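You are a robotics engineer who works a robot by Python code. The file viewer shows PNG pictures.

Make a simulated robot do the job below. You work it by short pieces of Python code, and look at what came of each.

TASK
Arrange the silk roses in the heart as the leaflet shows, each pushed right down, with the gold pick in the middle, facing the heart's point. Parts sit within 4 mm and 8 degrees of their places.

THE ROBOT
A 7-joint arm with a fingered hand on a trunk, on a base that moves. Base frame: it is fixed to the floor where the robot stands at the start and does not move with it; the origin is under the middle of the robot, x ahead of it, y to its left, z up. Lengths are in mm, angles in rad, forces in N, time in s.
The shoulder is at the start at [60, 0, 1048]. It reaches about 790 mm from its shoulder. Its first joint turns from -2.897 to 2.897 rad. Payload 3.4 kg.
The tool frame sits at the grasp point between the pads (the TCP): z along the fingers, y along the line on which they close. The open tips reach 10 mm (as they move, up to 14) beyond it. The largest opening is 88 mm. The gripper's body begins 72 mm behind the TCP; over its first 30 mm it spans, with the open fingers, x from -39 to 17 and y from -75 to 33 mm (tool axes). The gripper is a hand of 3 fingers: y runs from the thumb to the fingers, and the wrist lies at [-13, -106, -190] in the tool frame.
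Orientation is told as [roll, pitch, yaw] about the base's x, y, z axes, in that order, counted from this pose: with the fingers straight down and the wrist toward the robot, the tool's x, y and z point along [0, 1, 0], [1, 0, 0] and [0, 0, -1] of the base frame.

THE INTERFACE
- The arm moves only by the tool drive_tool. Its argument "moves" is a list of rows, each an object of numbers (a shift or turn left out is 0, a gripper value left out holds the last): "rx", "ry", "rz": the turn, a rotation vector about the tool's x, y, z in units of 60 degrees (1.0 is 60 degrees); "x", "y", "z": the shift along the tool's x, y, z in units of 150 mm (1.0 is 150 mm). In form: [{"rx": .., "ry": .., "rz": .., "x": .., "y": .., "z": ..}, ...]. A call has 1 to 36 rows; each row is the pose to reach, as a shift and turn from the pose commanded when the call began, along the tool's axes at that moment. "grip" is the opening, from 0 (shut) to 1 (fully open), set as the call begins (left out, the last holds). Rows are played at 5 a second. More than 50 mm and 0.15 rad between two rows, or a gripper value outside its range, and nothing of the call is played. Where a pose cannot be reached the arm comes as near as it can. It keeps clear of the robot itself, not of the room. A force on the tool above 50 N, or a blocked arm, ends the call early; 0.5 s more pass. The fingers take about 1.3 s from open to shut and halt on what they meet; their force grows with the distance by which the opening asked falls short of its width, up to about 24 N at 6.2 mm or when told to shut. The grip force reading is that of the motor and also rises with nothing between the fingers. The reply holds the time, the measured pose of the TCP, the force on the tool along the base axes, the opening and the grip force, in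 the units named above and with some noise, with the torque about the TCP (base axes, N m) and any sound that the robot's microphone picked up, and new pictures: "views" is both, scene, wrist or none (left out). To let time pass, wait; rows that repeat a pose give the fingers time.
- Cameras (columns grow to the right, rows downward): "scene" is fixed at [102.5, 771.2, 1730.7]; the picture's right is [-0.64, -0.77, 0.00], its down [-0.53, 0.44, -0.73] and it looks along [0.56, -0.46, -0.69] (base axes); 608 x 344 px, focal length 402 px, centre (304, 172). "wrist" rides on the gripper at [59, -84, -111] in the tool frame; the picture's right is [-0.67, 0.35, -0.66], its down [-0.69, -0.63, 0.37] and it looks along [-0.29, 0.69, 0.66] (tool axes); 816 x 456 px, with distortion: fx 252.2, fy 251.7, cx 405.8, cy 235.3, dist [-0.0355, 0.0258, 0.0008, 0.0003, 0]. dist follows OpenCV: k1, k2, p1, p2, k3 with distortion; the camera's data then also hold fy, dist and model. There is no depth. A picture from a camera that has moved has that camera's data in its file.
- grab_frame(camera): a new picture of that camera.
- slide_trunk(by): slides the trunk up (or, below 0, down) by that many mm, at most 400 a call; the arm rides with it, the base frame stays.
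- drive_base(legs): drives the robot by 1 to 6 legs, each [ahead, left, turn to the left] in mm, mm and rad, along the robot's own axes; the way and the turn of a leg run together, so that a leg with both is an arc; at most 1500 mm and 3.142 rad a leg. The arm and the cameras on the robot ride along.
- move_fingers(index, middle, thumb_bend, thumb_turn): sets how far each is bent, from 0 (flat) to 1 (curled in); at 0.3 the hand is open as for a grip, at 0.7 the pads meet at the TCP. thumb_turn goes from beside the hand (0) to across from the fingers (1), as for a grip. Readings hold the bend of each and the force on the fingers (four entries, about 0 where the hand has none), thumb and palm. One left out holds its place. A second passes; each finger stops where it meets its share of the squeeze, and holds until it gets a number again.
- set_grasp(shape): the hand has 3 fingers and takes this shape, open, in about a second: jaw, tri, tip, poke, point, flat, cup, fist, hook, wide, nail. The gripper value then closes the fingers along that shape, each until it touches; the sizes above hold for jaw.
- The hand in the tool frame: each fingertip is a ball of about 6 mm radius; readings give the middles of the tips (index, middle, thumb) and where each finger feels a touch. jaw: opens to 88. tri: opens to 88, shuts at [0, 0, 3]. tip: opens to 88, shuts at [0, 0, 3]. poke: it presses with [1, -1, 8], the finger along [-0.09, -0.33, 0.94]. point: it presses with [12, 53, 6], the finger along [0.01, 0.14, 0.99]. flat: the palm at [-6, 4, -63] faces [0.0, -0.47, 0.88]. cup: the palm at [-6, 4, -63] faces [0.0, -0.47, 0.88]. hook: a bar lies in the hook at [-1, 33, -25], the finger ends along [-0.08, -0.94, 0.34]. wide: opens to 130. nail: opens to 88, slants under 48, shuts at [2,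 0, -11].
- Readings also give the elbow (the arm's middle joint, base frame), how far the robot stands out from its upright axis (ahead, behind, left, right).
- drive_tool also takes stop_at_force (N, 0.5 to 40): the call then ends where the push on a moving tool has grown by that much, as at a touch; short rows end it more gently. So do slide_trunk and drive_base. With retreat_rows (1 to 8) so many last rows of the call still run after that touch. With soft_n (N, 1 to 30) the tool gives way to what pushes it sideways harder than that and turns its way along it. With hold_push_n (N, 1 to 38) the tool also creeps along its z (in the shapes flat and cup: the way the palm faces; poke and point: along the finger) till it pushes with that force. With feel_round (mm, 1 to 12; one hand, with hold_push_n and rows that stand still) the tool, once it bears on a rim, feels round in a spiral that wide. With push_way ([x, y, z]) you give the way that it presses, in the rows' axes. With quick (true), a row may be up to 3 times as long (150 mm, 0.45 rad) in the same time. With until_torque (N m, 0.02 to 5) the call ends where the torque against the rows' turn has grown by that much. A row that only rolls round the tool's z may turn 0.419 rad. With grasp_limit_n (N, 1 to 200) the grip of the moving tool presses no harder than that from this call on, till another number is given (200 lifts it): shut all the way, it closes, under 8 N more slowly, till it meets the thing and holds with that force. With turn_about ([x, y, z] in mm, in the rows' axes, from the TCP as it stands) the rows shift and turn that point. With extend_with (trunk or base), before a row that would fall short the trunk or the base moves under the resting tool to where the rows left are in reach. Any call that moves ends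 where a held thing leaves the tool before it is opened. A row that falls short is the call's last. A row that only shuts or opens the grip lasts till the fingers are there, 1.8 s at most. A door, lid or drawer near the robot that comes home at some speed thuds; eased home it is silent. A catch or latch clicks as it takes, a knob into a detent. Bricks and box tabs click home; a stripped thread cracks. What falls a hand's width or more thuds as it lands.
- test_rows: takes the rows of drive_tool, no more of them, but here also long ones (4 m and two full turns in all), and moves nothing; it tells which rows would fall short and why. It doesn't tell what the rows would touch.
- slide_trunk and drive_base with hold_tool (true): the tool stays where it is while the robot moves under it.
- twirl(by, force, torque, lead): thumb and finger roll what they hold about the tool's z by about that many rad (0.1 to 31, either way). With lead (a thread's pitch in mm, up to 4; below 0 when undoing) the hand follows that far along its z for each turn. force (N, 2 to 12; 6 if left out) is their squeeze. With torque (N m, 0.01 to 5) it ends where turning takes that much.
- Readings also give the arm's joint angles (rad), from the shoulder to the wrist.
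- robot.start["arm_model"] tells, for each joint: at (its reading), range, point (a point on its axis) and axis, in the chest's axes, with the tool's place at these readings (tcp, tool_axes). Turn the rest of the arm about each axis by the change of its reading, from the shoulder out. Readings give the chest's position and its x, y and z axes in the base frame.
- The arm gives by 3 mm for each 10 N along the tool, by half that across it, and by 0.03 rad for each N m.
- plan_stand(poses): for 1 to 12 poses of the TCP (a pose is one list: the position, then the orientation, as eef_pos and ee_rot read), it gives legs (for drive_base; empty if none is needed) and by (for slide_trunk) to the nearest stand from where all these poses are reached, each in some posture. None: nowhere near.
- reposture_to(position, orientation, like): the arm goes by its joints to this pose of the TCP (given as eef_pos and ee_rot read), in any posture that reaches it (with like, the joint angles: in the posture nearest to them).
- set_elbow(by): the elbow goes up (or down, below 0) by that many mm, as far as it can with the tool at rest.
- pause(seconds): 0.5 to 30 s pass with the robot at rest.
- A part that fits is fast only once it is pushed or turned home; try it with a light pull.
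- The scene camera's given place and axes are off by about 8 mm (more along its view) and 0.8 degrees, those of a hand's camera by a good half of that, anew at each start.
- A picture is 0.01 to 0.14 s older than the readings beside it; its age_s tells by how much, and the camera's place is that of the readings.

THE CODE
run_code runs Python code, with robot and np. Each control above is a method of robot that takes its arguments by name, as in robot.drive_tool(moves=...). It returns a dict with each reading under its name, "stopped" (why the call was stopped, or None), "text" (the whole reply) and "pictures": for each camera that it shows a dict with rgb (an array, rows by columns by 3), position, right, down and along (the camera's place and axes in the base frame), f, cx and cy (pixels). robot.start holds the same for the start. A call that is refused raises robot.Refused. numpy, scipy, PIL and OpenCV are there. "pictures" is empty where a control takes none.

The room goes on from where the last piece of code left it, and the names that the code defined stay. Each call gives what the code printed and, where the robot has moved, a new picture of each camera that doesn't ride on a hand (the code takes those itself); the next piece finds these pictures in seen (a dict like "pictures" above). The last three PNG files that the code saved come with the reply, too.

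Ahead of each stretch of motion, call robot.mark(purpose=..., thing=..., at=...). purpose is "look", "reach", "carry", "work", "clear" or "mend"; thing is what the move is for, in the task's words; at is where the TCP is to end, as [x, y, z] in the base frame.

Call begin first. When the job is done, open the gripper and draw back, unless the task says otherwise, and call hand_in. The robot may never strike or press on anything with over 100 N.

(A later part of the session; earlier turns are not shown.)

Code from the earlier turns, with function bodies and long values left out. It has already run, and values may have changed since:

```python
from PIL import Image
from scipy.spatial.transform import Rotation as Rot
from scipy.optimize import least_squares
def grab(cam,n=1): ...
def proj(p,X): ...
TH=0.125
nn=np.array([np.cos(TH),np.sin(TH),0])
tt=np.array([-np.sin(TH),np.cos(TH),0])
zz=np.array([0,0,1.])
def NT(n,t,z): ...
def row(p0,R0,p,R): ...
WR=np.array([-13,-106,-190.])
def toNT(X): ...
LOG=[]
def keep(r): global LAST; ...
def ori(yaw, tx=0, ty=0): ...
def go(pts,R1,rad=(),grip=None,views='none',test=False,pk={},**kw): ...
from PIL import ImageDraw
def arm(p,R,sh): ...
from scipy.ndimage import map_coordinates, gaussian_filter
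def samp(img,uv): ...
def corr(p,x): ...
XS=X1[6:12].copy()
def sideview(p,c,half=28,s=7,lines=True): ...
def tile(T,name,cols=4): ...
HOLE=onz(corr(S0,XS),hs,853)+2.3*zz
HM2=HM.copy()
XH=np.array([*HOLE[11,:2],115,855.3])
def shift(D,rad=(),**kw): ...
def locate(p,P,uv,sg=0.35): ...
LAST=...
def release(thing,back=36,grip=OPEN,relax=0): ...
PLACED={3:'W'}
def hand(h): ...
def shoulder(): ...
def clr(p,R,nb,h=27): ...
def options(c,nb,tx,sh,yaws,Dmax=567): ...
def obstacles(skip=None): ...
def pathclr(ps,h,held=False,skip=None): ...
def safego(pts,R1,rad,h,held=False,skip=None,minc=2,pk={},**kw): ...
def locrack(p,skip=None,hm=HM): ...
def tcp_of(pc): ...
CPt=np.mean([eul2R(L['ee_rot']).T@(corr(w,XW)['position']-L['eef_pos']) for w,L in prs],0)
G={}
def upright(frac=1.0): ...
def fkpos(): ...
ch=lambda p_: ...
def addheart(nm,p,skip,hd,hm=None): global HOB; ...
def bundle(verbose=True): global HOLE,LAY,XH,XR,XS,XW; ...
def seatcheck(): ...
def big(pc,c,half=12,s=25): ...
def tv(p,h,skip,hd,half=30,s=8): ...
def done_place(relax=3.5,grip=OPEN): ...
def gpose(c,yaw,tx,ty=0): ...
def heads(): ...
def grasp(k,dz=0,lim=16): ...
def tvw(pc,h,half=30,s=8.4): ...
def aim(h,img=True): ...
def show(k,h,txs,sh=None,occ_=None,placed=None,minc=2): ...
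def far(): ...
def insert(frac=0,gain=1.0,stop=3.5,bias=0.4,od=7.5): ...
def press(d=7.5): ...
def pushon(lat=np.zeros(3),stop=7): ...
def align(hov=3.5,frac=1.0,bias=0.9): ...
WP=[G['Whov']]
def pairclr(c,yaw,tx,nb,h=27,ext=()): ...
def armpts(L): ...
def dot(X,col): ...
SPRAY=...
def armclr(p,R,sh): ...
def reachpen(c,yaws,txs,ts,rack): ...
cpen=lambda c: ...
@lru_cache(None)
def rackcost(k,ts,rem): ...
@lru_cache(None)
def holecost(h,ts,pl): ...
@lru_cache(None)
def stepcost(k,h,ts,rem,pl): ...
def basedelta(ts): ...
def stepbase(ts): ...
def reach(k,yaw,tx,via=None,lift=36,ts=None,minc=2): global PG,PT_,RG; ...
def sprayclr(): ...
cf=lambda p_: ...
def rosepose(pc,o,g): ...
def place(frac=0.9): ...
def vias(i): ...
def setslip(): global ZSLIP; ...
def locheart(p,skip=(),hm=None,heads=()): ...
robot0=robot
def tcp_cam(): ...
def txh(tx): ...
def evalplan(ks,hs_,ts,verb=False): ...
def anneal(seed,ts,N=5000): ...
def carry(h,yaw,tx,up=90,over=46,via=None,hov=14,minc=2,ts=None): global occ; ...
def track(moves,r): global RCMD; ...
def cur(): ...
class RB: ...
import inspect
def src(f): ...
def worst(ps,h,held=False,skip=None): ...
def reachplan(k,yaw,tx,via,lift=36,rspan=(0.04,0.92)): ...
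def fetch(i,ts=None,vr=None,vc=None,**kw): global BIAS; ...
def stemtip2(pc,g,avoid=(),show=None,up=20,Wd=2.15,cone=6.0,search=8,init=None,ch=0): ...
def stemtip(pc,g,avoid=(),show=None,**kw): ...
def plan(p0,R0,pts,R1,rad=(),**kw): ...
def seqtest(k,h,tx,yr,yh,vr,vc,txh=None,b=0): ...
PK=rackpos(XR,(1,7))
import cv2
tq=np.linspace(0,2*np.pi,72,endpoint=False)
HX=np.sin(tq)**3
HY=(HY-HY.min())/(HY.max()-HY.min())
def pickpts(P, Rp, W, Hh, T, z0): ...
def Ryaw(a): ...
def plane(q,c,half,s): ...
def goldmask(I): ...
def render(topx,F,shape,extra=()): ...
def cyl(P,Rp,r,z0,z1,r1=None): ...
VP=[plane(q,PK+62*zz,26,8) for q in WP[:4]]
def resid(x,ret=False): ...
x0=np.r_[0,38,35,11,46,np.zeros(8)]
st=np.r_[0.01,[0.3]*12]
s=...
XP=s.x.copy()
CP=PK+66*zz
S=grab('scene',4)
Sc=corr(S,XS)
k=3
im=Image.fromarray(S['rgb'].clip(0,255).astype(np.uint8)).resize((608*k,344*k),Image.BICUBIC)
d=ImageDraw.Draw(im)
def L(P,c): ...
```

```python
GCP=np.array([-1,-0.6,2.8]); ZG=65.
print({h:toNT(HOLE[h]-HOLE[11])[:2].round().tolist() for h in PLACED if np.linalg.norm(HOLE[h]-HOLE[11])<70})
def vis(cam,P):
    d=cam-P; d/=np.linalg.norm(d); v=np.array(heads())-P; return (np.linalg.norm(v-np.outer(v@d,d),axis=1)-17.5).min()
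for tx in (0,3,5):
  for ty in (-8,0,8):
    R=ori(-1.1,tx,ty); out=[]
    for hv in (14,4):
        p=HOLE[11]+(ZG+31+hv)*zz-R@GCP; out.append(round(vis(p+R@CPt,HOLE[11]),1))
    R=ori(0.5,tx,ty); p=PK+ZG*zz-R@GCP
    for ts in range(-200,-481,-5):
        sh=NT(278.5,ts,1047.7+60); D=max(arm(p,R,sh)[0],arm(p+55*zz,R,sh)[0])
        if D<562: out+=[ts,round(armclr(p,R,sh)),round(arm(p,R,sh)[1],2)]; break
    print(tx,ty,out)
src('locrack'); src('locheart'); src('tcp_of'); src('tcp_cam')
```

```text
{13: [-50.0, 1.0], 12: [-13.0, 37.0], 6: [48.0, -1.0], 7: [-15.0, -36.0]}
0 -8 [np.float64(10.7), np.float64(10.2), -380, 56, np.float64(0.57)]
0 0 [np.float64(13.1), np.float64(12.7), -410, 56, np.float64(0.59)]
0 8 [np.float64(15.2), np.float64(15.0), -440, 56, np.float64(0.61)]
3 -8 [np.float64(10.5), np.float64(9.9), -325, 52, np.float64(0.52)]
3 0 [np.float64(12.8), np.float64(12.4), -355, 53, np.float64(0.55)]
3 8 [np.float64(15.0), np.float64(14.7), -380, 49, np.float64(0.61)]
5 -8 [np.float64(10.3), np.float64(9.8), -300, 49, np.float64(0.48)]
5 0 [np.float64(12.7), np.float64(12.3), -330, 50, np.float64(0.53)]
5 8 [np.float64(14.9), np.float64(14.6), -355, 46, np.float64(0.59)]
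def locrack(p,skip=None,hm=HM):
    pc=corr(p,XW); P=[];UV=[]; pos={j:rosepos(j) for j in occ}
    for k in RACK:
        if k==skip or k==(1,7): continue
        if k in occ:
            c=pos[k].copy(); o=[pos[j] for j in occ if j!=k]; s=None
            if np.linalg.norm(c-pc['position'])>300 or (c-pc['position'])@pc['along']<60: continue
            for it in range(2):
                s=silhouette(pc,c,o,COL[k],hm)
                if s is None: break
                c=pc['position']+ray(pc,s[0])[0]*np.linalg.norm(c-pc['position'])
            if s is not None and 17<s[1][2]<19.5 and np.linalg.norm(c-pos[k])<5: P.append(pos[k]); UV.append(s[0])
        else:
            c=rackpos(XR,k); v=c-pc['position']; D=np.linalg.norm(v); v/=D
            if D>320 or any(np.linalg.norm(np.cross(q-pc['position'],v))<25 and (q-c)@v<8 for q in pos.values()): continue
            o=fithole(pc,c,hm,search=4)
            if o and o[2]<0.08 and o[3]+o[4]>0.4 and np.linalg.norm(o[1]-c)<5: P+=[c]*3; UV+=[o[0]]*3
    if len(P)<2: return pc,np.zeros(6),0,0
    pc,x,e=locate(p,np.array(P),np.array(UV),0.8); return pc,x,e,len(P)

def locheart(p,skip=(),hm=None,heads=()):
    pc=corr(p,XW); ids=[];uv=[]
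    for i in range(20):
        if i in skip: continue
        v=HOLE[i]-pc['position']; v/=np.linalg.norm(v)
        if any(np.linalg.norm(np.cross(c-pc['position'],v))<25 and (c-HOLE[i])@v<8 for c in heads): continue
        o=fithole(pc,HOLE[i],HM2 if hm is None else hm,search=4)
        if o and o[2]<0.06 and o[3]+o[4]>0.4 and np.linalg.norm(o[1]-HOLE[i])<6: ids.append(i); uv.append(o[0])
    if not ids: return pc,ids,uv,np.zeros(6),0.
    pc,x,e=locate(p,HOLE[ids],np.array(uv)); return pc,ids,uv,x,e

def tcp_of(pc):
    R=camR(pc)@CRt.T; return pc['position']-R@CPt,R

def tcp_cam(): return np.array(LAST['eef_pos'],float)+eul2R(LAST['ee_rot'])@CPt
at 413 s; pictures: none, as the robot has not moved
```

```python
robot=RB(robot0)
RG=ori(np.degrees(XP[0]),3,-8); PG=PK+ZG*zz-RG@GCP; ph=PG+34*zz; TS=-330
robot.mark(purpose='reach',thing='gold pick',at=PG.tolist())
r=keep(robot.slide_trunk(by=60)); print(toNT(r['chest position']),r['trunk travel left (down, up)'])
b=ph+22*zz-8*nn+8*tt
safego([NT(815,90,985),b-basedelta(TS)],RG,[150],24,pk=dict(rspan=(0.02,0.95)),grip=0.38,minc=15)
print('elbow',toNT(LAST['elbow']),'chest',toNT(LAST['chest position']))
pts,axs=armpts(LAST); A=np.r_[np.linspace(pts[1],pts[3],14),np.linspace(pts[3],pts[5],16)]
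print('spray clearance during the base step',min((np.linalg.norm((A+basedelta(TS)*s)[:,None]-SPRAY[None,:,:3],axis=2)-SPRAY[:,3]-46).min() for s in np.linspace(0,1,20)))
```

```text
t 414.1 stop None | NT [799.2 392.1 970.3] rot [-0.02, -0.203, 0.231] F [-0.4, -0.1, -0.5] M [0.03, 0.01, 0.01] w 38.0 gf 0.0 [0.0, 0.0, 0.1, 0.0, 0.0, 0.0]
[ 217.8    0.1 1107.2] [-581.0, 9.0]
rows 16 clear ((63.2, 2.0), 279, 551)
t 418.1 stop None | NT [ 932.8 -126.2  962.8] rot [-0.135, -0.049, 0.134] F [-0.1, -0.8, 0.6] M [0.0, 0.0, 0.01] w 34.0 gf 0.1 [0.1, 0.1, 0.0, 0.1, 0.0, 0.0]
   q [0.55, 1.2, 0.88, 0.82, 2.1, -0.7, -3.01]
elbow [ 503.9 -111.3 1182.2] chest [ 219.1   -0.6 1106.4]
spray clearance during the base step 69.69597894394445
at 418 s; pictures: scene
```

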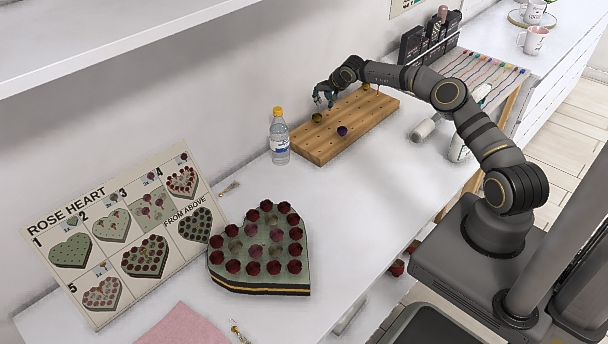

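```python
print([j['range'] for j in robot0.start['arm_model']['joints']] if 'joints' in robot0.start['arm_model'] else robot0.start['arm_model'])
p,R=cur(); bd=basedelta(TS)
for e in (np.zeros(3),-5*tt+3*nn,5*tt):
    P=[ph-bd+e,PG-bd+e,PG-bd+e+20*zz,PG-bd+e+45*zz,PG-bd+e+65*zz-20*nn+40*tt]
    print(robot.test_rows(moves=[row(p,R,q,RG) for q in P])['text'].split('\n')[0])
print(LAST["joints allow a turn about the tool's z of"])
```

```text
{'at': [0.8238, 0.15149, -0.06388, 1.64777, 0.60353, 0.98838, -1.13272], 'range': [[-2.86234, 2.86234], [-1.46608, 2.05949], [-2.56563, 2.56563], [0.03491, 2.56563], [-2.86234, 2.86234], [-2.00713, 2.00713], [-3.00197, 3.00197]], 'point': [[60.4, -0.1, -153.2], [60.5, -0.1, 0.3], [68.6, -8.8, 77.5], [108.7, -55.2, 252.5], [174.9, -136.2, 263.4], [304.5, -296.0, 215.5], [346.6, -296.0, 159.6]], 'axis': [[-0.0005, 0.0001, -1.0], [0.7337, 0.6795, -0.0003], [0.103, -0.1108, 0.9885], [0.7751, 0.6318, -0.01], [0.6137, -0.7564, -0.2265], [0.7236, 0.424, 0.5446], [0.6013, 0.0, -0.799]], 'slides': [False, False, False, False, False, False, False], 'tcp': [410.3, -283.3, 25.7], 'tool_axes': [[0.0001, 1.0, 0.0], [1.0, -0.0001, -0.0006], [-0.0006, 0.0, -1.0]]}
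every row is in reach
would fall short: row 1, 2, 3, 4 (row 1: joint 7 at its end (1 is at the shoulder); short by 8.0 mm and 0.0 rad; another posture of the arm reaches the last pose; with extend_with the robot looks for a place from which the rows are in reach)
every row is in reach
[0.873, 0.0]
at 418 s; pictures: scene
```

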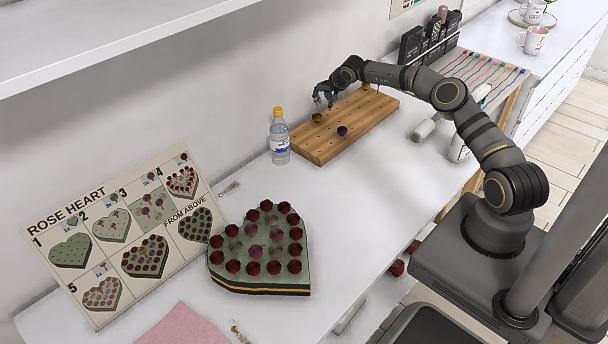

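```python
robot=RB(robot0); TS=-355; p,R=cur(); bd=basedelta(TS)
for e in (-7*tt+4*nn,7*tt):
    P=[ph-bd+e,PG-bd+e,PG-bd+e+20*zz,PG-bd+e+45*zz,PG-bd+e+65*zz-20*nn+40*tt]
    t=robot.test_rows(moves=[row(p,R,q,RG) for q in P])['text'].split('\n')[0]; print(t); assert t.startswith('every')
stepbase(TS); print('spray',sprayclr())
safego([ph],RG,[],22,pk=dict(vmax=20,acc=8),minc=-30)
Wq=grab('wrist',4); pc,x,e,n=locrack(Wq); pt,Rt=tcp_of(pc); PT_=pt
print('loc',x,round(e,2),n,'tcp err cam',toNT(pt-ph),'read',toNT(cur()[0]-ph),'fk',toNT(fkpos()-ph),'rot',1000*Rot.from_matrix(RG.T@Rt).as_rotvec(),'elbow',toNT(LAST['elbow']),'spray',round(sprayclr()))
def overlay(q,P,Rp,c=None,half=60,s=6,L=31,off=None):
    c=P+35*Rp[:,2] if c is None else c
    I,topx=plane(q,c,half,s); im=Image.fromarray((255*(I/255).clip(0,1)**0.75).astype(np.uint8)); d=ImageDraw.Draw(im)
    F=pickpts(P,Rp,*XP[1:5])
    for f in F: p=topx(f); d.line([tuple(v) for v in np.r_[p,p[:1]]],fill='blue')
    p=topx(np.array([P+46*Rp[:,2],P-L*Rp[:,2]])); d.line([tuple(v) for v in p],fill='blue')
    p=topx(cyl(P,Rp,7,1.5,1.5)[:18]); d.line([tuple(v) for v in np.r_[p,p[:1]]],fill='blue')
    return im
PKH=pc; tile([overlay(pc,PK,Ryaw(XP[0]))],'a.png'); Image.fromarray(Wq['rgb'].clip(0,255).astype(np.uint8)).save('w.png')
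```

```text
every row is in reach
every row is in reach
t 420.5 stop None | NT [ 931.1 -475.4  961.7] rot [-0.136, -0.05, 0.137] F [-1.1, -1.0, 0.2] M [-0.04, -0.05, 0.02] w 34.0 gf 0.0 [0.0, 0.0, 0.0, 0.1, 0.1, 0.0]
   base [ 218.  -352.4 1106.1] 0.1317
spray 70.52546000373445
rows 4 clear ((6.4, 4.0), 77, 555)
t 421.6 stop None | NT [ 940.4 -466.5  939.2] rot [-0.136, -0.05, 0.137] F [0.3, -0.6, 0.0] M [0.03, -0.01, 0.0] w 34.0 gf 0.1 [0.0, 0.1, 0.0, 0.0, 0.0, 0.1]
   q [0.5, 1.27, 0.86, 0.75, 2.08, -0.68, -3.0]
loc [ 0.2 -0.2  1.1 -0.9  0.2 -0.4] 0.27 27 tcp err cam [ 1.2 -0.3 -0.2] read [ 0.3 -0.6  0.3] fk [ 1.1  0.4 -1.4] rot [ 1.   5.5 -5.5] elbow [ 516.9 -449.5 1165. ] spray 53
at 422 s; pictures: scene, a.png, w.png
```

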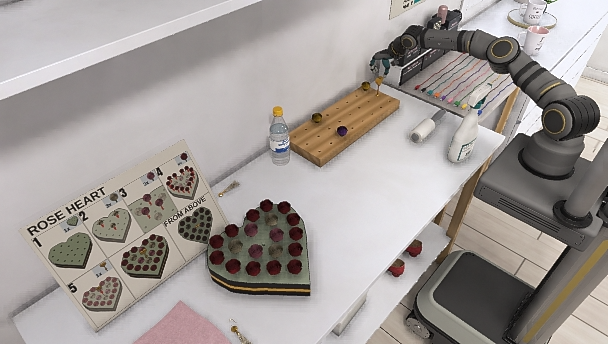

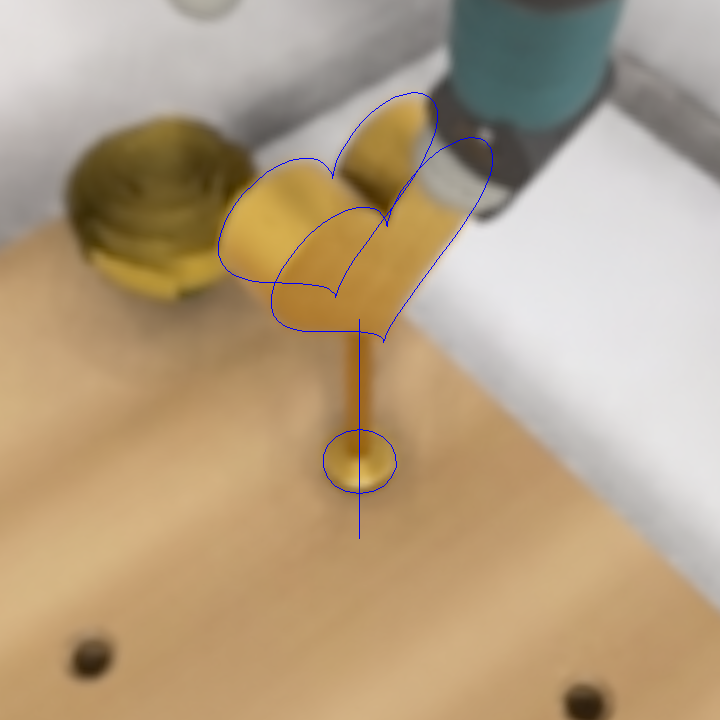

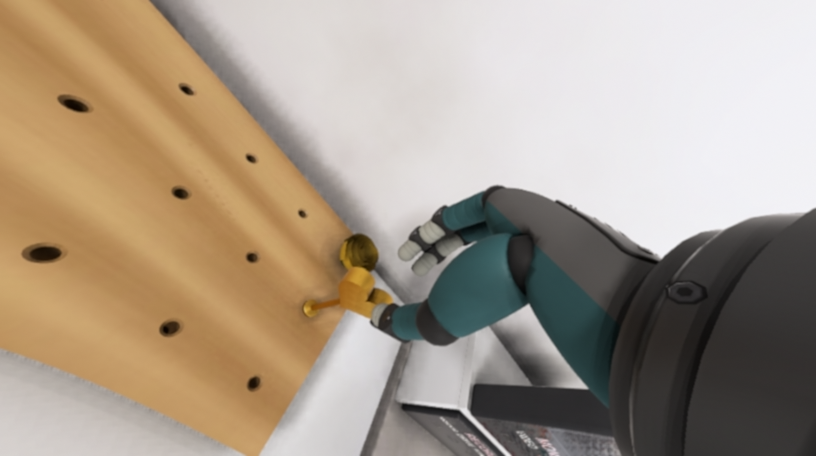

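```python
robot=RB(robot0); p,R=cur(); pe=0.6*PT_+0.2*p+0.2*fkpos(); d=PG-pe
r=go([p+d*[1,1,0.35],p+d],R,rad=[8],pk=dict(vmax=14,acc=7)); assert isinstance(r,dict)
assert r['stopped'] is None and np.linalg.norm(r['contact_force'])<3.5,'touch'
Wq=grab('wrist',4); PK0,x,e,n=locrack(Wq,hm=HM2); pt,Rt=tcp_of(PK0); print('loc',x,round(e,2),n,'plate point in tool',Rt.T@(PK+ZG*zz-pt),'spray',sprayclr())
assert np.linalg.norm(Rt.T@(PK+ZG*zz-pt)-GCP)<3.5
r=keep(robot.drive_tool(moves=[{}],grip=0,grasp_limit_n=18,views='none')); print('tips',r['fingertips'],r.get('touch')); G['i0']=len(LOG)-1
Wq=grab('wrist',4); PK1,x,e,n=locrack(Wq,hm=HM2); pt,Rt=tcp_of(PK1); print('loc',x,round(e,2),n,'plate point in tool',Rt.T@(PK+ZG*zz-pt))
tile([overlay(q,PK,Ryaw(XP[0]),c=PK+42*zz,half=42,s=9) for q in (PK0,PK1)],'a.png')
```

```text
t 422.8 stop None | NT [ 939.7 -465.9  905.7] rot [-0.134, -0.05, 0.137] F [-0.3, 0.4, -0.1] M [-0.01, -0.01, 0.01] w 34.0 gf 0.2 [0.0, 0.0, 0.1, 0.1, 0.0, 0.1]
loc [ 1.3 -0.4  0.4  0.  -0.5 -0.1] 0.36 25 plate point in tool [-1.5 -1.7  3.9] spray 36.781230425813874
t 424.7 stop None | NT [ 939.3 -466.2  905.6] rot [-0.136, -0.05, 0.137] F [0.1, -1.1, -0.1] M [0.01, 0.03, 0.0] w 7.8 gf 18.1 [9.5, 6.2, 0.0, 0.0, 15.7, 0.0]
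tips [[4.7, 10.3, 2.9], [-9.2, 8.4, 3.3], [-0.1, -10.1, 1.8]] [[5.4, 6.4, 2.5], [-8.0, 5.5, 3.0], [-0.1, -6.3, 2.5]]
loc [ 0.7  0.   1.1  0.5 -0.6 -0.6] 0.32 25 plate point in tool [-1.1 -1.5  2.7]
at 425 s; pictures: scene, a.png
```

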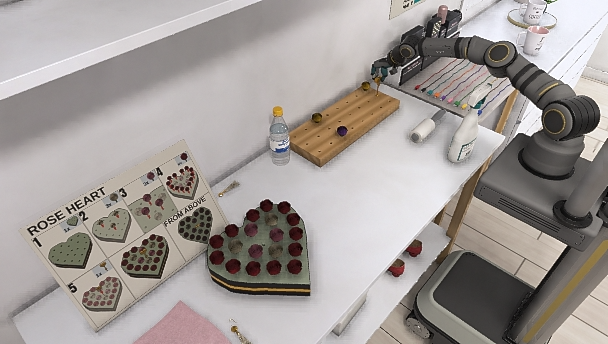

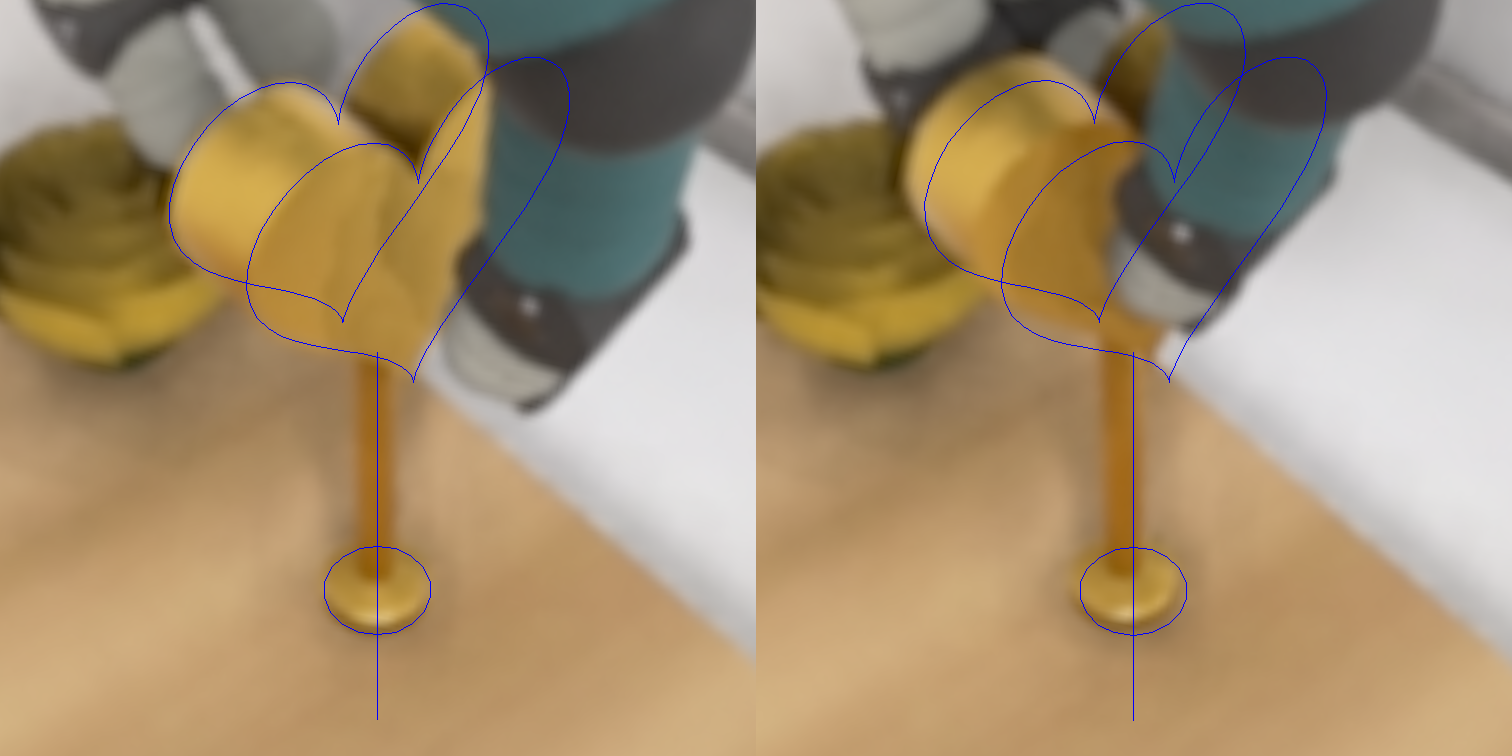

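```python
robot=RB(robot0); PICKIN=False; p,R=cur()
RT=ori(3,3,-8); PTH=HOLE[11]+(ZG+31+16)*zz-RT@GCP
robot.mark(purpose='carry',thing='gold pick',at=(PTH-47*zz).tolist())
pre=PTH+46*zz-basedelta(0)
pts=[p+zz*78,NT(850,-300,1015),pre]; rad=[(36,70),120]; pk=dict(rspan=(52,-5),slow0=(42,11))
ps=plan(p,R,pts,RT,rad,**pk); O=obstacles()
print('tip clearance',min((np.linalg.norm((q-zz*s)[None]-O[:,:3],axis=1)-O[:,3]).min() for q,_ in ps for s in (60,80,99)).round(1),[toNT(q).round().tolist() for q,_ in ps[:10]])
safego(pts,RT,rad,12,minc=10,pk=pk)
stepbase(0)
print('spray',sprayclr(),LAST['fingertips'],LAST.get('touch'))
Wq=grab('wrist',4); pc,ids,uv,x,e=locheart(Wq,set(PLACED),heads=heads()); pt,Rt=tcp_of(pc); print(ids,x,'tcp',toNT(pt-PTH))
Rp0=Rt@(RG.T@Ryaw(XP[0]-np.radians(4))); P0=pt+Rt@GCP-ZG*Rp0[:,2]; PH0=pc
tile([overlay(pc,P0,Rp0,c=P0+30*zz,half=48,s=9)],'a.png'); Image.fromarray(Wq['rgb'].clip(0,255).astype(np.uint8)).save('w.png')
```

```text
tip clearance 42.9 [[939.0, -466.0, 912.0], [939.0, -466.0, 923.0], [939.0, -466.0, 934.0], [939.0, -466.0, 944.0], [938.0, -465.0, 959.0], [930.0, -449.0, 979.0], [913.0, -418.0, 992.0], [895.0, -383.0, 999.0], [876.0, -347.0, 1005.0], [858.0, -310.0, 1009.0]]
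rows 20 clear ((43.0, 0.0), 61, 555)
t 430.1 stop None | NT [ 720.8    6.7 1017.4] rot [-0.139, -0.049, 0.178] F [0.1, 0.2, -0.4] M [-0.01, -0.02, 0.0] w 8.4 gf 17.7 [8.8, 7.6, 0.0, 0.0, 16.5, 0.0]
   q [-0.34, 0.83, 0.8, 1.28, 1.81, -1.15, -1.81]
t 432.4 stop None | NT [ 723.1  359.1 1017. ] rot [-0.136, -0.048, 0.179] F [-0.5, 0.0, 0.6] M [0.0, 0.01, -0.02] w 8.4 gf 18.4 [9.1, 6.8, 0.1, 0.0, 15.9, 0.0]
   base [ 219.3   -0.3 1108.4] 0.1317
spray 395.2133605142485 [[4.5, 8.2, 3.6], [-9.2, 8.4, 3.3], [-0.2, -9.3, 2.1]] [[3.2, 6.7, 1.6], [-8.8, 4.9, 2.8], [-1.5, -5.9, 2.0]]
[11] [-0.5 -0.2 -0.2  0.1 -0.4  0.2] tcp [ 1.2 -1.4 46.7]
at 432 s; pictures: scene, a.png, w.png
```

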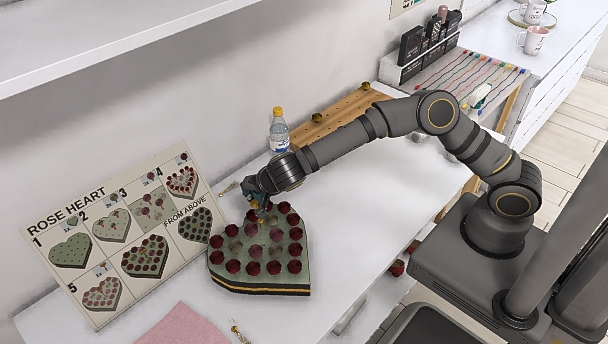

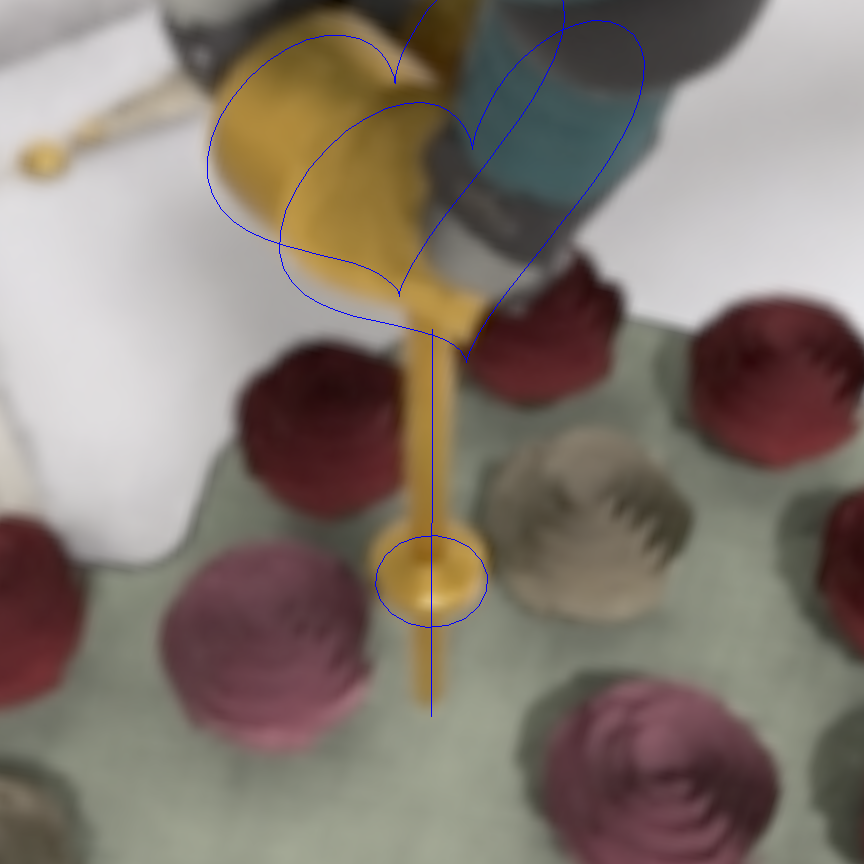

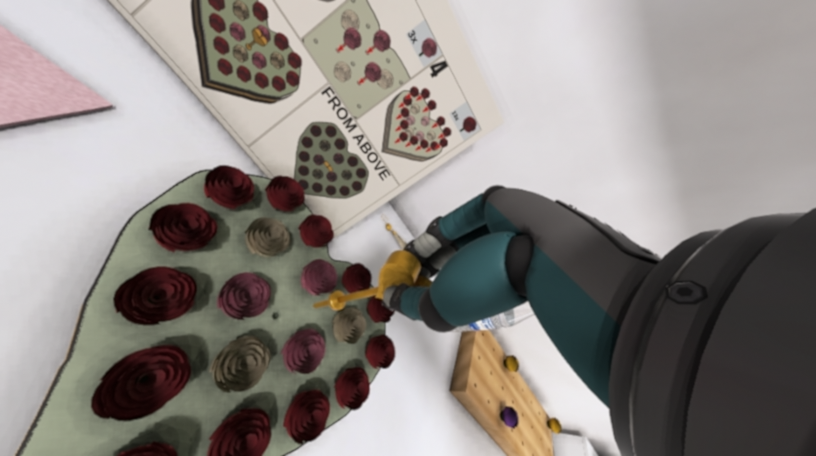

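```python
from scipy.ndimage import distance_transform_edt as edt, map_coordinates
def ell(P,Rp,r,b,zc):
    return np.concatenate([cyl(P,Rp,r*np.cos(a),zc+b*np.sin(a),zc+b*np.sin(a))[:18] for a in np.linspace(-1.4,1.4,9)])
def pickmask(topx,P,Rp,L,shape,cone=0):
    ex=[cyl(P,Rp,2.0,50,0),ell(P,Rp,7,2.2,2.2)]
    if L>0: ex+=[cyl(P,Rp,2.0,0,-L+cone)]+([cyl(P,Rp,2.0,-L+cone,-L,0.3)] if cone else [])
    return render(topx,pickpts(P,Rp,*XP[1:5]),shape,ex)>0.5
def sdf(M): return edt(~M)-edt(M)
def fitpick(q,c0,R0,L0,prior,half=48,s=7,thumb=True,cone=0,fixL=False):
    # c0: grasp point on the axis (world); prior: (point, tool axes, sigmas, rot sigmas)
    I,topx=plane(q,c0-(ZG-28)*R0[:,2],half,s); C=gaussian_filter(I[...,1]-I[...,2],1.5)
    pt,Rt=tcp_of(q); ft=np.array(LAST['fingertips'])
    def un(x):
        Rp=R0@Rot.from_rotvec(x[3:6]/100).as_matrix(); c=c0+Rt@x[:3]; return c-ZG*Rp[:,2],Rp,(L0+x[6] if L0>0 else 0),c
    H=hand(10); Hth=H[(H[:,1]<0)&(H[:,2]>-70)]
    occl=np.zeros(C.shape,np.uint8)
    if thumb:
        for hh in Hth:
            w=pt+Rt@hh[:3]; u=topx(np.array([w]))[0]; k=np.linalg.norm(c0-(ZG-28)*R0[:,2]-q['position'])/np.linalg.norm(w-q['position'])
            cv2.circle(occl,(int(u[0]),int(u[1])),int((hh[3]+1.5)*s*k),1,-1)
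    x=np.zeros(7)
    for it,rng in enumerate((3.2,1.8,1.3)):
        P,Rp,L,c=un(x); M=pickmask(topx,P,Rp,L,C.shape,cone); D=gaussian_filter(sdf(M),2); gy,gx=np.gradient(D)
        ct=max(cv2.findContours(M.astype(np.uint8),cv2.RETR_EXTERNAL,cv2.CHAIN_APPROX_NONE)[0],key=len)[::5,0].astype(float); E=[]
        for u in ct:
            i,j=int(u[1]),int(u[0])
            if occl[i,j] or i<8: continue
            nv=np.array([gx[i,j],gy[i,j]]); nv/=np.linalg.norm(nv)+1e-9; t_=np.arange(-rng*s,rng*s+.1,0.5); pp=u+t_[:,None]*nv
            v=map_coordinates(C,pp.T[::-1],order=1,mode='nearest'); g=-np.gradient(gaussian_filter(v,4))*2*s; k=g.argmax()
            if 2<k<len(g)-3 and g[k]>12: E.append(pp[k])
        E=np.array(E)
        def f(x):
            P,Rp,L,c=un(x); D=sdf(pickmask(topx,P,Rp,L,C.shape,cone))
            return np.r_[map_coordinates(D,E.T[::-1],order=1)/s/0.9,(Rt.T@(c-pt)-prior[0])/prior[1],x[3:6]/prior[2],x[6]/(0.01 if fixL else 3)]
        st=np.array([.4,.4,.4,.6,.6,1.5,.7])
        so=least_squares(f,x,loss='soft_l1',x_scale=st,jac=lambda x:np.stack([(f(x+e)-f(x-e))/(2*e.sum()) for e in np.diag(st)],1),max_nfev=7); x=so.x
    P,Rp,L,c=un(x); J=so.jac; sd=np.sqrt(np.diag(np.linalg.inv(J.T@J)))
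    im=Image.fromarray((255*(I/255).clip(0,1)**0.75).astype(np.uint8)); d=ImageDraw.Draw(im)
    for ct in cv2.findContours(pickmask(topx,P,Rp,L,C.shape,cone).astype(np.uint8),cv2.RETR_EXTERNAL,cv2.CHAIN_APPROX_NONE)[0]: d.line([tuple(v) for v in ct[:,0].astype(float)],fill='blue')
    for f_ in pickpts(P,Rp,*XP[1:5])[:1]: p_=topx(f_); d.line([tuple(v) for v in np.r_[p_,p_[:1]]],fill='green')
    for u in E: d.ellipse([u[0]-1,u[1]-1,u[0]+1,u[1]+1],fill='red')
    print('   grasp point(tool)',Rt.T@(c-pt),'lean n/t',np.degrees([Rp[:,2]@nn,Rp[:,2]@tt]),'facing(table) %.1f'%np.degrees(np.arctan2(Rp[:,0]@tt,Rp[:,0]@nn)),'L %.1f'%L,'rms %.2f'%(0.9*np.sqrt(np.mean(so.fun[:len(E)]**2))),'sd',sd)
    return P,Rp,L,c,im
o0=fitpick(PK0,PK+ZG*zz,Ryaw(XP[0]),0,(np.array([-1.5,-1.7,3.9]),np.array([.7,.7,.7]),np.array([5,5,10.])),thumb=False)
print('   foot err',toNT(o0[0]-PK))
PRI=(np.array([-1.3,-0.15,3.2]),np.array([1.,.5,.7]),np.array([5,3,8.]))
o1=fitpick(PK1,PK+ZG*zz+1.5*nn,Ryaw(XP[0]),0,PRI); print('   foot err',toNT(o1[0]-PK))
pt,Rt=tcp_of(PH0); o2=fitpick(PH0,pt+Rt@PRI[0],Rp0,31,PRI); print('   tip-hole',toNT(o2[0]-o2[2]*o2[1][:,2]-HOLE[11]))
tile([o0[4],o1[4],o2[4]],'a.png')
```

```text
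grasp point(tool) [-1.2 -0.7  3.9] lean n/t [-0.1  0.8] facing(table) 7.4 L 0.0 rms 0.34 sd [0.3 0.4 0.5 0.4 0.5 1.7 3. ]
   foot err [ 1.1 -0.6  0.1]
   grasp point(tool) [-1.6  1.4  2.4] lean n/t [ 0.8 -0.4] facing(table) -2.8 L 0.0 rms 0.29 sd [0.3 0.5 0.7 0.4 0.6 3.9 3. ]
   foot err [1.9 0.1 0.5]
   grasp point(tool) [-2.8  1.7  3.1] lean n/t [ 0.7 -1.2] facing(table) -0.7 L 26.7 rms 0.34 sd [0.2 0.4 0.4 0.3 0.5 2.3 1.1]
   tip-hole [ 2.5 -1.2 67.1]
at 432 s; pictures: none, as the robot has not moved
```

```python
tile([o0[4],o1[4],o2[4]],'f.png')
print([ (L_['fingertips'],L_.get('touch'),L_['bend']) for L_ in LOG[G['i0']:]])
```

```text
[([[4.7, 10.3, 2.9], [-9.2, 8.4, 3.3], [-0.1, -10.1, 1.8]], [[5.4, 6.4, 2.5], [-8.0, 5.5, 3.0], [-0.1, -6.3, 2.5]], [0.67, 0.68, 0.66, 1.0]), ([[4.5, 8.2, 3.6], [-9.2, 8.4, 3.3], [-1.7, -9.7, 2.4]], [[4.0, 5.7, 1.9], [-7.8, 6.4, 2.7], [-1.0, -5.7, 2.4]], [0.68, 0.68, 0.66, 1.0]), ([[4.5, 8.2, 3.6], [-9.2, 8.4, 3.3], [-0.2, -9.3, 2.1]], [[3.2, 6.7, 1.6], [-8.8, 4.9, 2.8], [-1.5, -5.9, 2.0]], [0.68, 0.68, 0.66, 1.0])]
at 432 s; pictures: none, as the robot has not moved
```

```python
import os
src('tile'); print(os.getcwd(),[(f,os.path.getsize(f)) for f in os.listdir('.') if f.endswith('png')], o0[4].size)
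o2[4].save('g.png')
```

```text
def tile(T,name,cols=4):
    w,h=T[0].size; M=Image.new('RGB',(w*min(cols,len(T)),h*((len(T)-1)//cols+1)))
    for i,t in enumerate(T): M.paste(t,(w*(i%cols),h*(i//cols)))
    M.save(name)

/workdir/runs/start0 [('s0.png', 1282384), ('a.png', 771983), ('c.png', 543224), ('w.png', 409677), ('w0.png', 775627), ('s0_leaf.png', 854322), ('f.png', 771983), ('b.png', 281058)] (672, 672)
at 432 s; pictures: g.png
```

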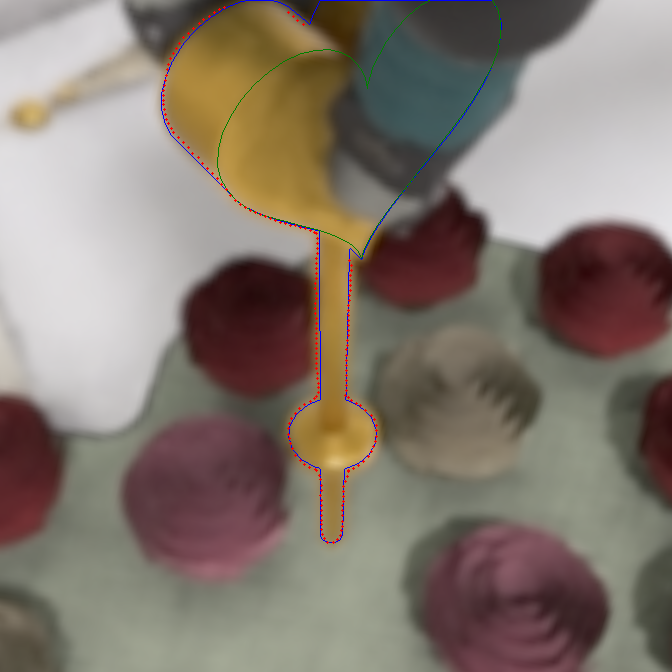

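```python
code=inspect.getsource(fitpick)
code=code.replace("H=hand(10);","H=hand(hh_);").replace("cone=0,fixL=False","cone=0,fixL=False,hh_=10,dil=0.3").replace("map_coordinates(D,E.T[::-1],order=1)/s/0.9","(map_coordinates(D,E.T[::-1],order=1)/s-dil)/0.9").replace("half=48,s=7","half=52,s=6")
exec(code)
pr0=(np.array([-1.5,-1.7,3.9]),np.array([.7,.7,.7]),np.array([5,5,10.]))
o0=fitpick(PK0,PK+ZG*zz,Ryaw(XP[0]),0,pr0,hh_=23); print('   foot err',toNT(o0[0]-PK))
pt,Rt=tcp_of(PKH); oh=fitpick(PKH,PK+ZG*zz,Ryaw(XP[0]),0,(Rt.T@(PK+ZG*zz-pt),pr0[1],pr0[2]),hh_=23); print('   foot err',toNT(oh[0]-PK))
o1=fitpick(PK1,PK+ZG*zz+1.5*nn,Ryaw(XP[0]),0,PRI); print('   foot err',toNT(o1[0]-PK))
pt,Rt=tcp_of(PH0)
for yw in (-4,4):
    o2=fitpick(PH0,pt+Rt@np.array([-2,0.5,3]),Rp0@Rot.from_euler('z',np.radians(yw)).as_matrix(),30.5,PRI,cone=6); print('   tip-hole',toNT(o2[0]-o2[2]*o2[1][:,2]-HOLE[11]))
tile([o0[4],oh[4],o1[4],o2[4]],'a.png',cols=2)
```

```text
grasp point(tool) [-2.3 -0.8  5.5] lean n/t [-1.3  0.3] facing(table) 0.2 L 0.0 rms 0.39 sd [0.3 0.6 0.8 0.5 0.7 1.7 3. ]
   foot err [ 2.5 -1.3 -1.4]
   grasp point(tool) [ 4.1 -3.  37.5] lean n/t [-1.8  1.1] facing(table) -0.5 L 0.0 rms 0.43 sd [0.3 0.4 0.7 0.6 0.6 1.3 3. ]
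   foot err [ 2.6 -1.1 -1.4]
   grasp point(tool) [-1.8  1.6  2.7] lean n/t [ 0.7 -0.3] facing(table) -1.3 L 0.0 rms 0.37 sd [0.3 0.6 0.7 0.5 0.8 3.9 3. ]
   foot err [ 2.2 -0.3  0.3]
   grasp point(tool) [-3.2  1.9  3.6] lean n/t [ 0.6 -1.3] facing(table) -0.3 L 29.6 rms 0.35 sd [0.3 0.4 0.5 0.3 0.6 2.4 1.5]
   tip-hole [ 2.9 -1.3 63.8]
   grasp point(tool) [-3.1  2.   3.5] lean n/t [ 0.8 -1.3] facing(table) 0.3 L 29.5 rms 0.35 sd [0.2 0.4 0.5 0.4 0.5 2.5 1.3]
   tip-hole [ 2.7 -1.2 64. ]
at 432 s; pictures: a.png
```

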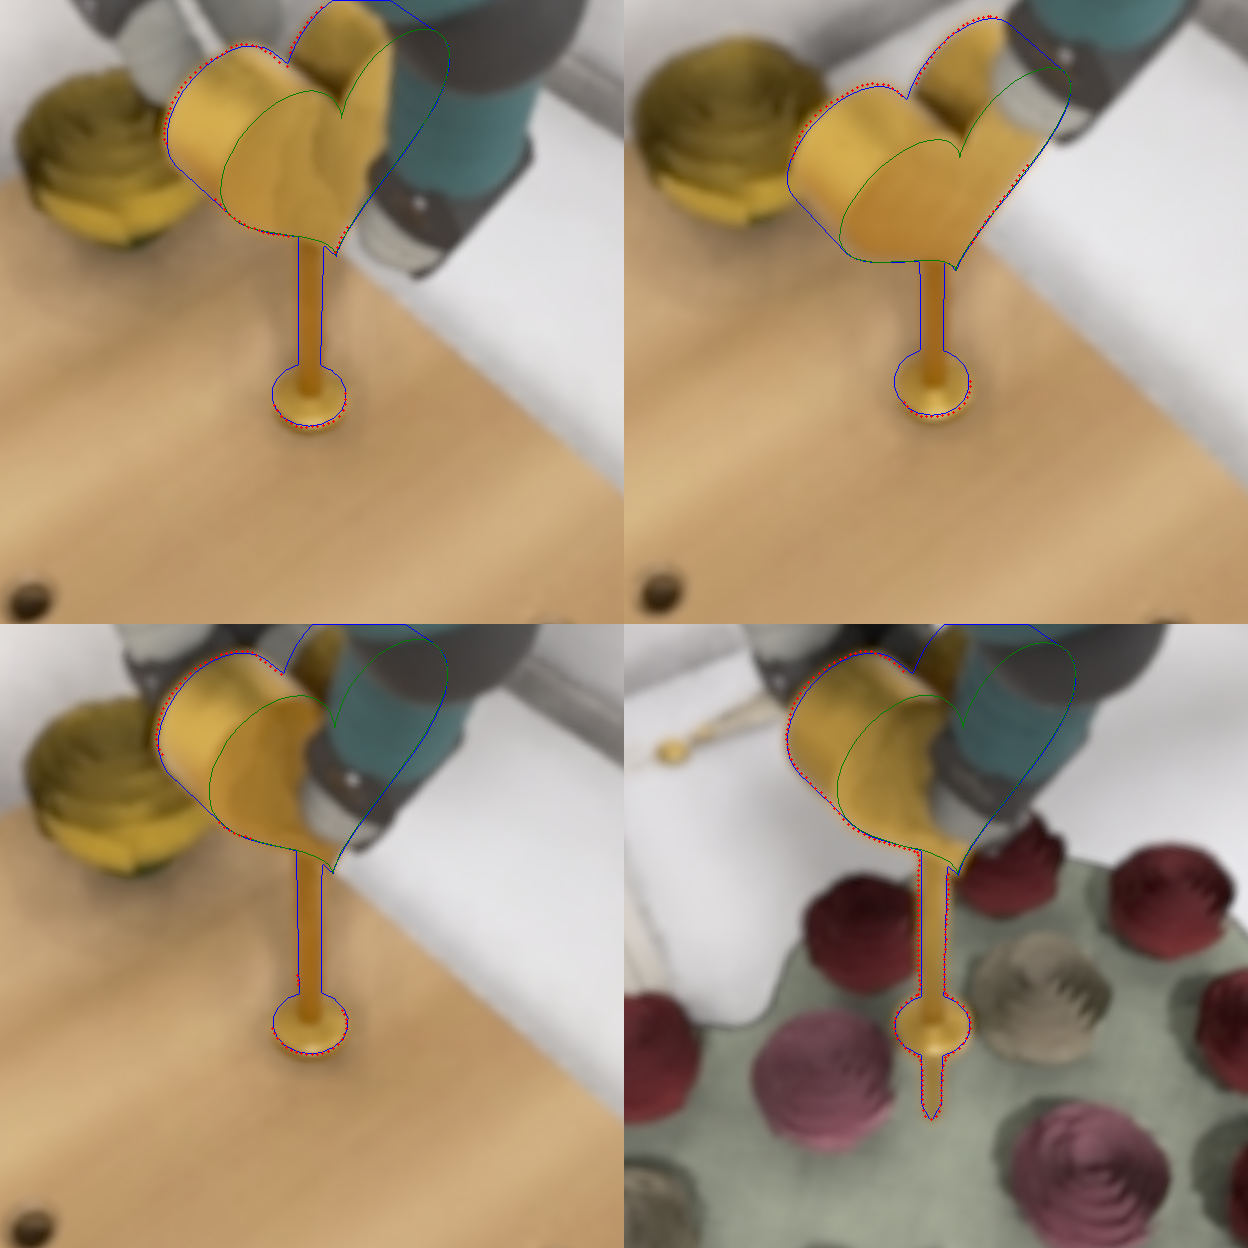

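```python
robot=RB(robot0)
FACE=XH[2]-TH; print(np.degrees(FACE))
def picktip(pc,o,L=30.6):
    # tip on its line of sight, at the known distance from the grasp point
    T=o[0]-o[2]*o[1][:,2]; c=o[3]; v=T-pc['position']; D=np.linalg.norm(v); v/=D
    s=min(np.linspace(-6,6,121),key=lambda s:abs(np.linalg.norm(T+s*v-c)-(ZG+L-0.6)))
    return T+s*v-0.6*o[1][:,2]
T0=picktip(PH0,o2); pt,Rt=tcp_of(PH0); p,R=cur()
rv=Rot.from_matrix(Ryaw(FACE-np.radians(0.5))@o2[1].T).as_rotvec(); rv[:2]*=0.8; Q=Rot.from_rotvec(rv).as_matrix(); print(np.degrees(rv),toNT(T0-HOLE[11]))
tgt=HOLE[11]+7*zz; pe=p+tgt+Q@(pt-T0)-pt
r=go([p+(pe-p)*[1,1,0.5],pe],Q@R,rad=[15],pk=dict(vmax=18,acc=7,rspan=(0,0.7))); assert isinstance(r,dict)
Wq=grab('wrist',5); PH1,ids,uv,x,e=locheart(Wq,set(PLACED),heads=heads()); pt,Rt=tcp_of(PH1); print(ids,x,'cam z loc/read',PH1['position'][2],tcp_cam()[2])
o3=fitpick(PH1,pt+Rt@np.array([-2.8,1.5,3.4]),Ryaw(FACE),30,PRI,cone=6); T1=picktip(PH1,o3); print('tip-hole',toNT(T1-HOLE[11]))
tile([o3[4].resize((504,504)),sideview(PH1,HOLE[11]+15*zz,36,7),tvw(PH1,11)],'a.png')
```

```text
6049.955789262158
[ -1.3  -0.  -70.8] [ 2.9 -1.4 62.9]
13 rows would fall short: row 7, 8, 9, 10, 11, 12, 13 (row 7: the arm is stretched; short by 3.0 mm and 0.105 rad; no clear posture reaches the last pose from here; it does with the base 71.0 mm ahead and 71.0 to the left; with extend_with the robot looks for a place from which the rows are in reach)
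fingertips at the last pose, as now bent (base frame): [[680.0, 444.0, 958.0], [669.0, 438.0, 960.0], [667.0, 459.0, 958.0]]
Traceback (most recent call last):
  File "code147", line 11, in <module>
    r=go([p+(pe-p)*[1,1,0.5],pe],Q@R,rad=[15],pk=dict(vmax=18,acc=7,rspan=(0,0.7))); assert isinstance(r,dict)
                                                                                            ~~~~~~~~~~^^^^^^^^
AssertionError
at 432 s; pictures: scene
```

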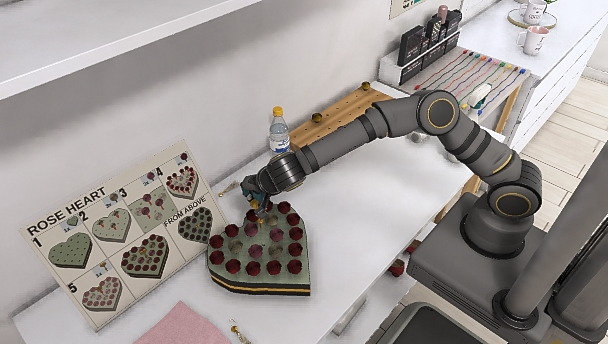

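```python
robot=RB(robot0)
v=HOLE[6]-HOLE[19]; FACE=np.arctan2(v@tt,v@nn); print(np.degrees(FACE),np.degrees(XH[2]/1000-TH),toNT(HOLE[19]),toNT(HOLE[6])); assert abs(np.degrees(FACE)+1.1)<0.7
pt,Rt=tcp_of(PH0); p,R=cur()
rv=Rot.from_matrix(Ryaw(FACE-np.radians(0.5))@o2[1].T).as_rotvec(); rv[:2]*=0.8; Q=Rot.from_rotvec(rv).as_matrix(); print(np.degrees(rv),toNT(T0-HOLE[11])); assert np.linalg.norm(rv)<0.07
tgt=HOLE[11]+7*zz; pe=p+tgt+Q@(pt-T0)-pt
r=go([p+(pe-p)*[1,1,0.5],pe],Q@R,rad=[15],pk=dict(vmax=18,acc=7,rspan=(0,0.7))); assert isinstance(r,dict)
Wq=grab('wrist',5); PH1,ids,uv,x,e=locheart(Wq,set(PLACED),heads=heads()); pt,Rt=tcp_of(PH1); print(ids,x,'cam z loc/read',PH1['position'][2],tcp_cam()[2])
o3=fitpick(PH1,pt+Rt@np.array([-2.8,1.5,3.4]),Ryaw(FACE),30,PRI,cone=6); T1=picktip(PH1,o3); print('tip-hole',toNT(T1-HOLE[11]))
tile([o3[4].resize((504,504)),sideview(PH1,HOLE[11]+15*zz,36,7),tvw(PH1,11)],'a.png')
```

```text
-1.1048546774339938 -1.1048546774339976 [602.9 360.6 855.8] [769.6 357.4 855.8]
[-1.  -0.7 -1.9] [ 2.9 -1.4 62.9]
t 434.0 stop None | NT [720.1 362.7 960.6] rot [-0.154, -0.059, 0.15] F [-0.2, -0.8, -0.3] M [0.02, 0.01, -0.02] w 8.4 gf 17.8 [9.1, 6.8, 0.1, 0.1, 15.9, 0.0]
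[] [0. 0. 0. 0. 0. 0.] cam z loc/read 1055.6285722286325 1055.8753200513902
   grasp point(tool) [-2.7  1.7  3.2] lean n/t [-0.  -0.1] facing(table) -0.9 L 29.1 rms 0.35 sd [0.2 0.4 0.4 0.3 0.5 2.3 1.5]
tip-hole [0.  1.4 6.4]
at 434 s; pictures: scene, a.png
```

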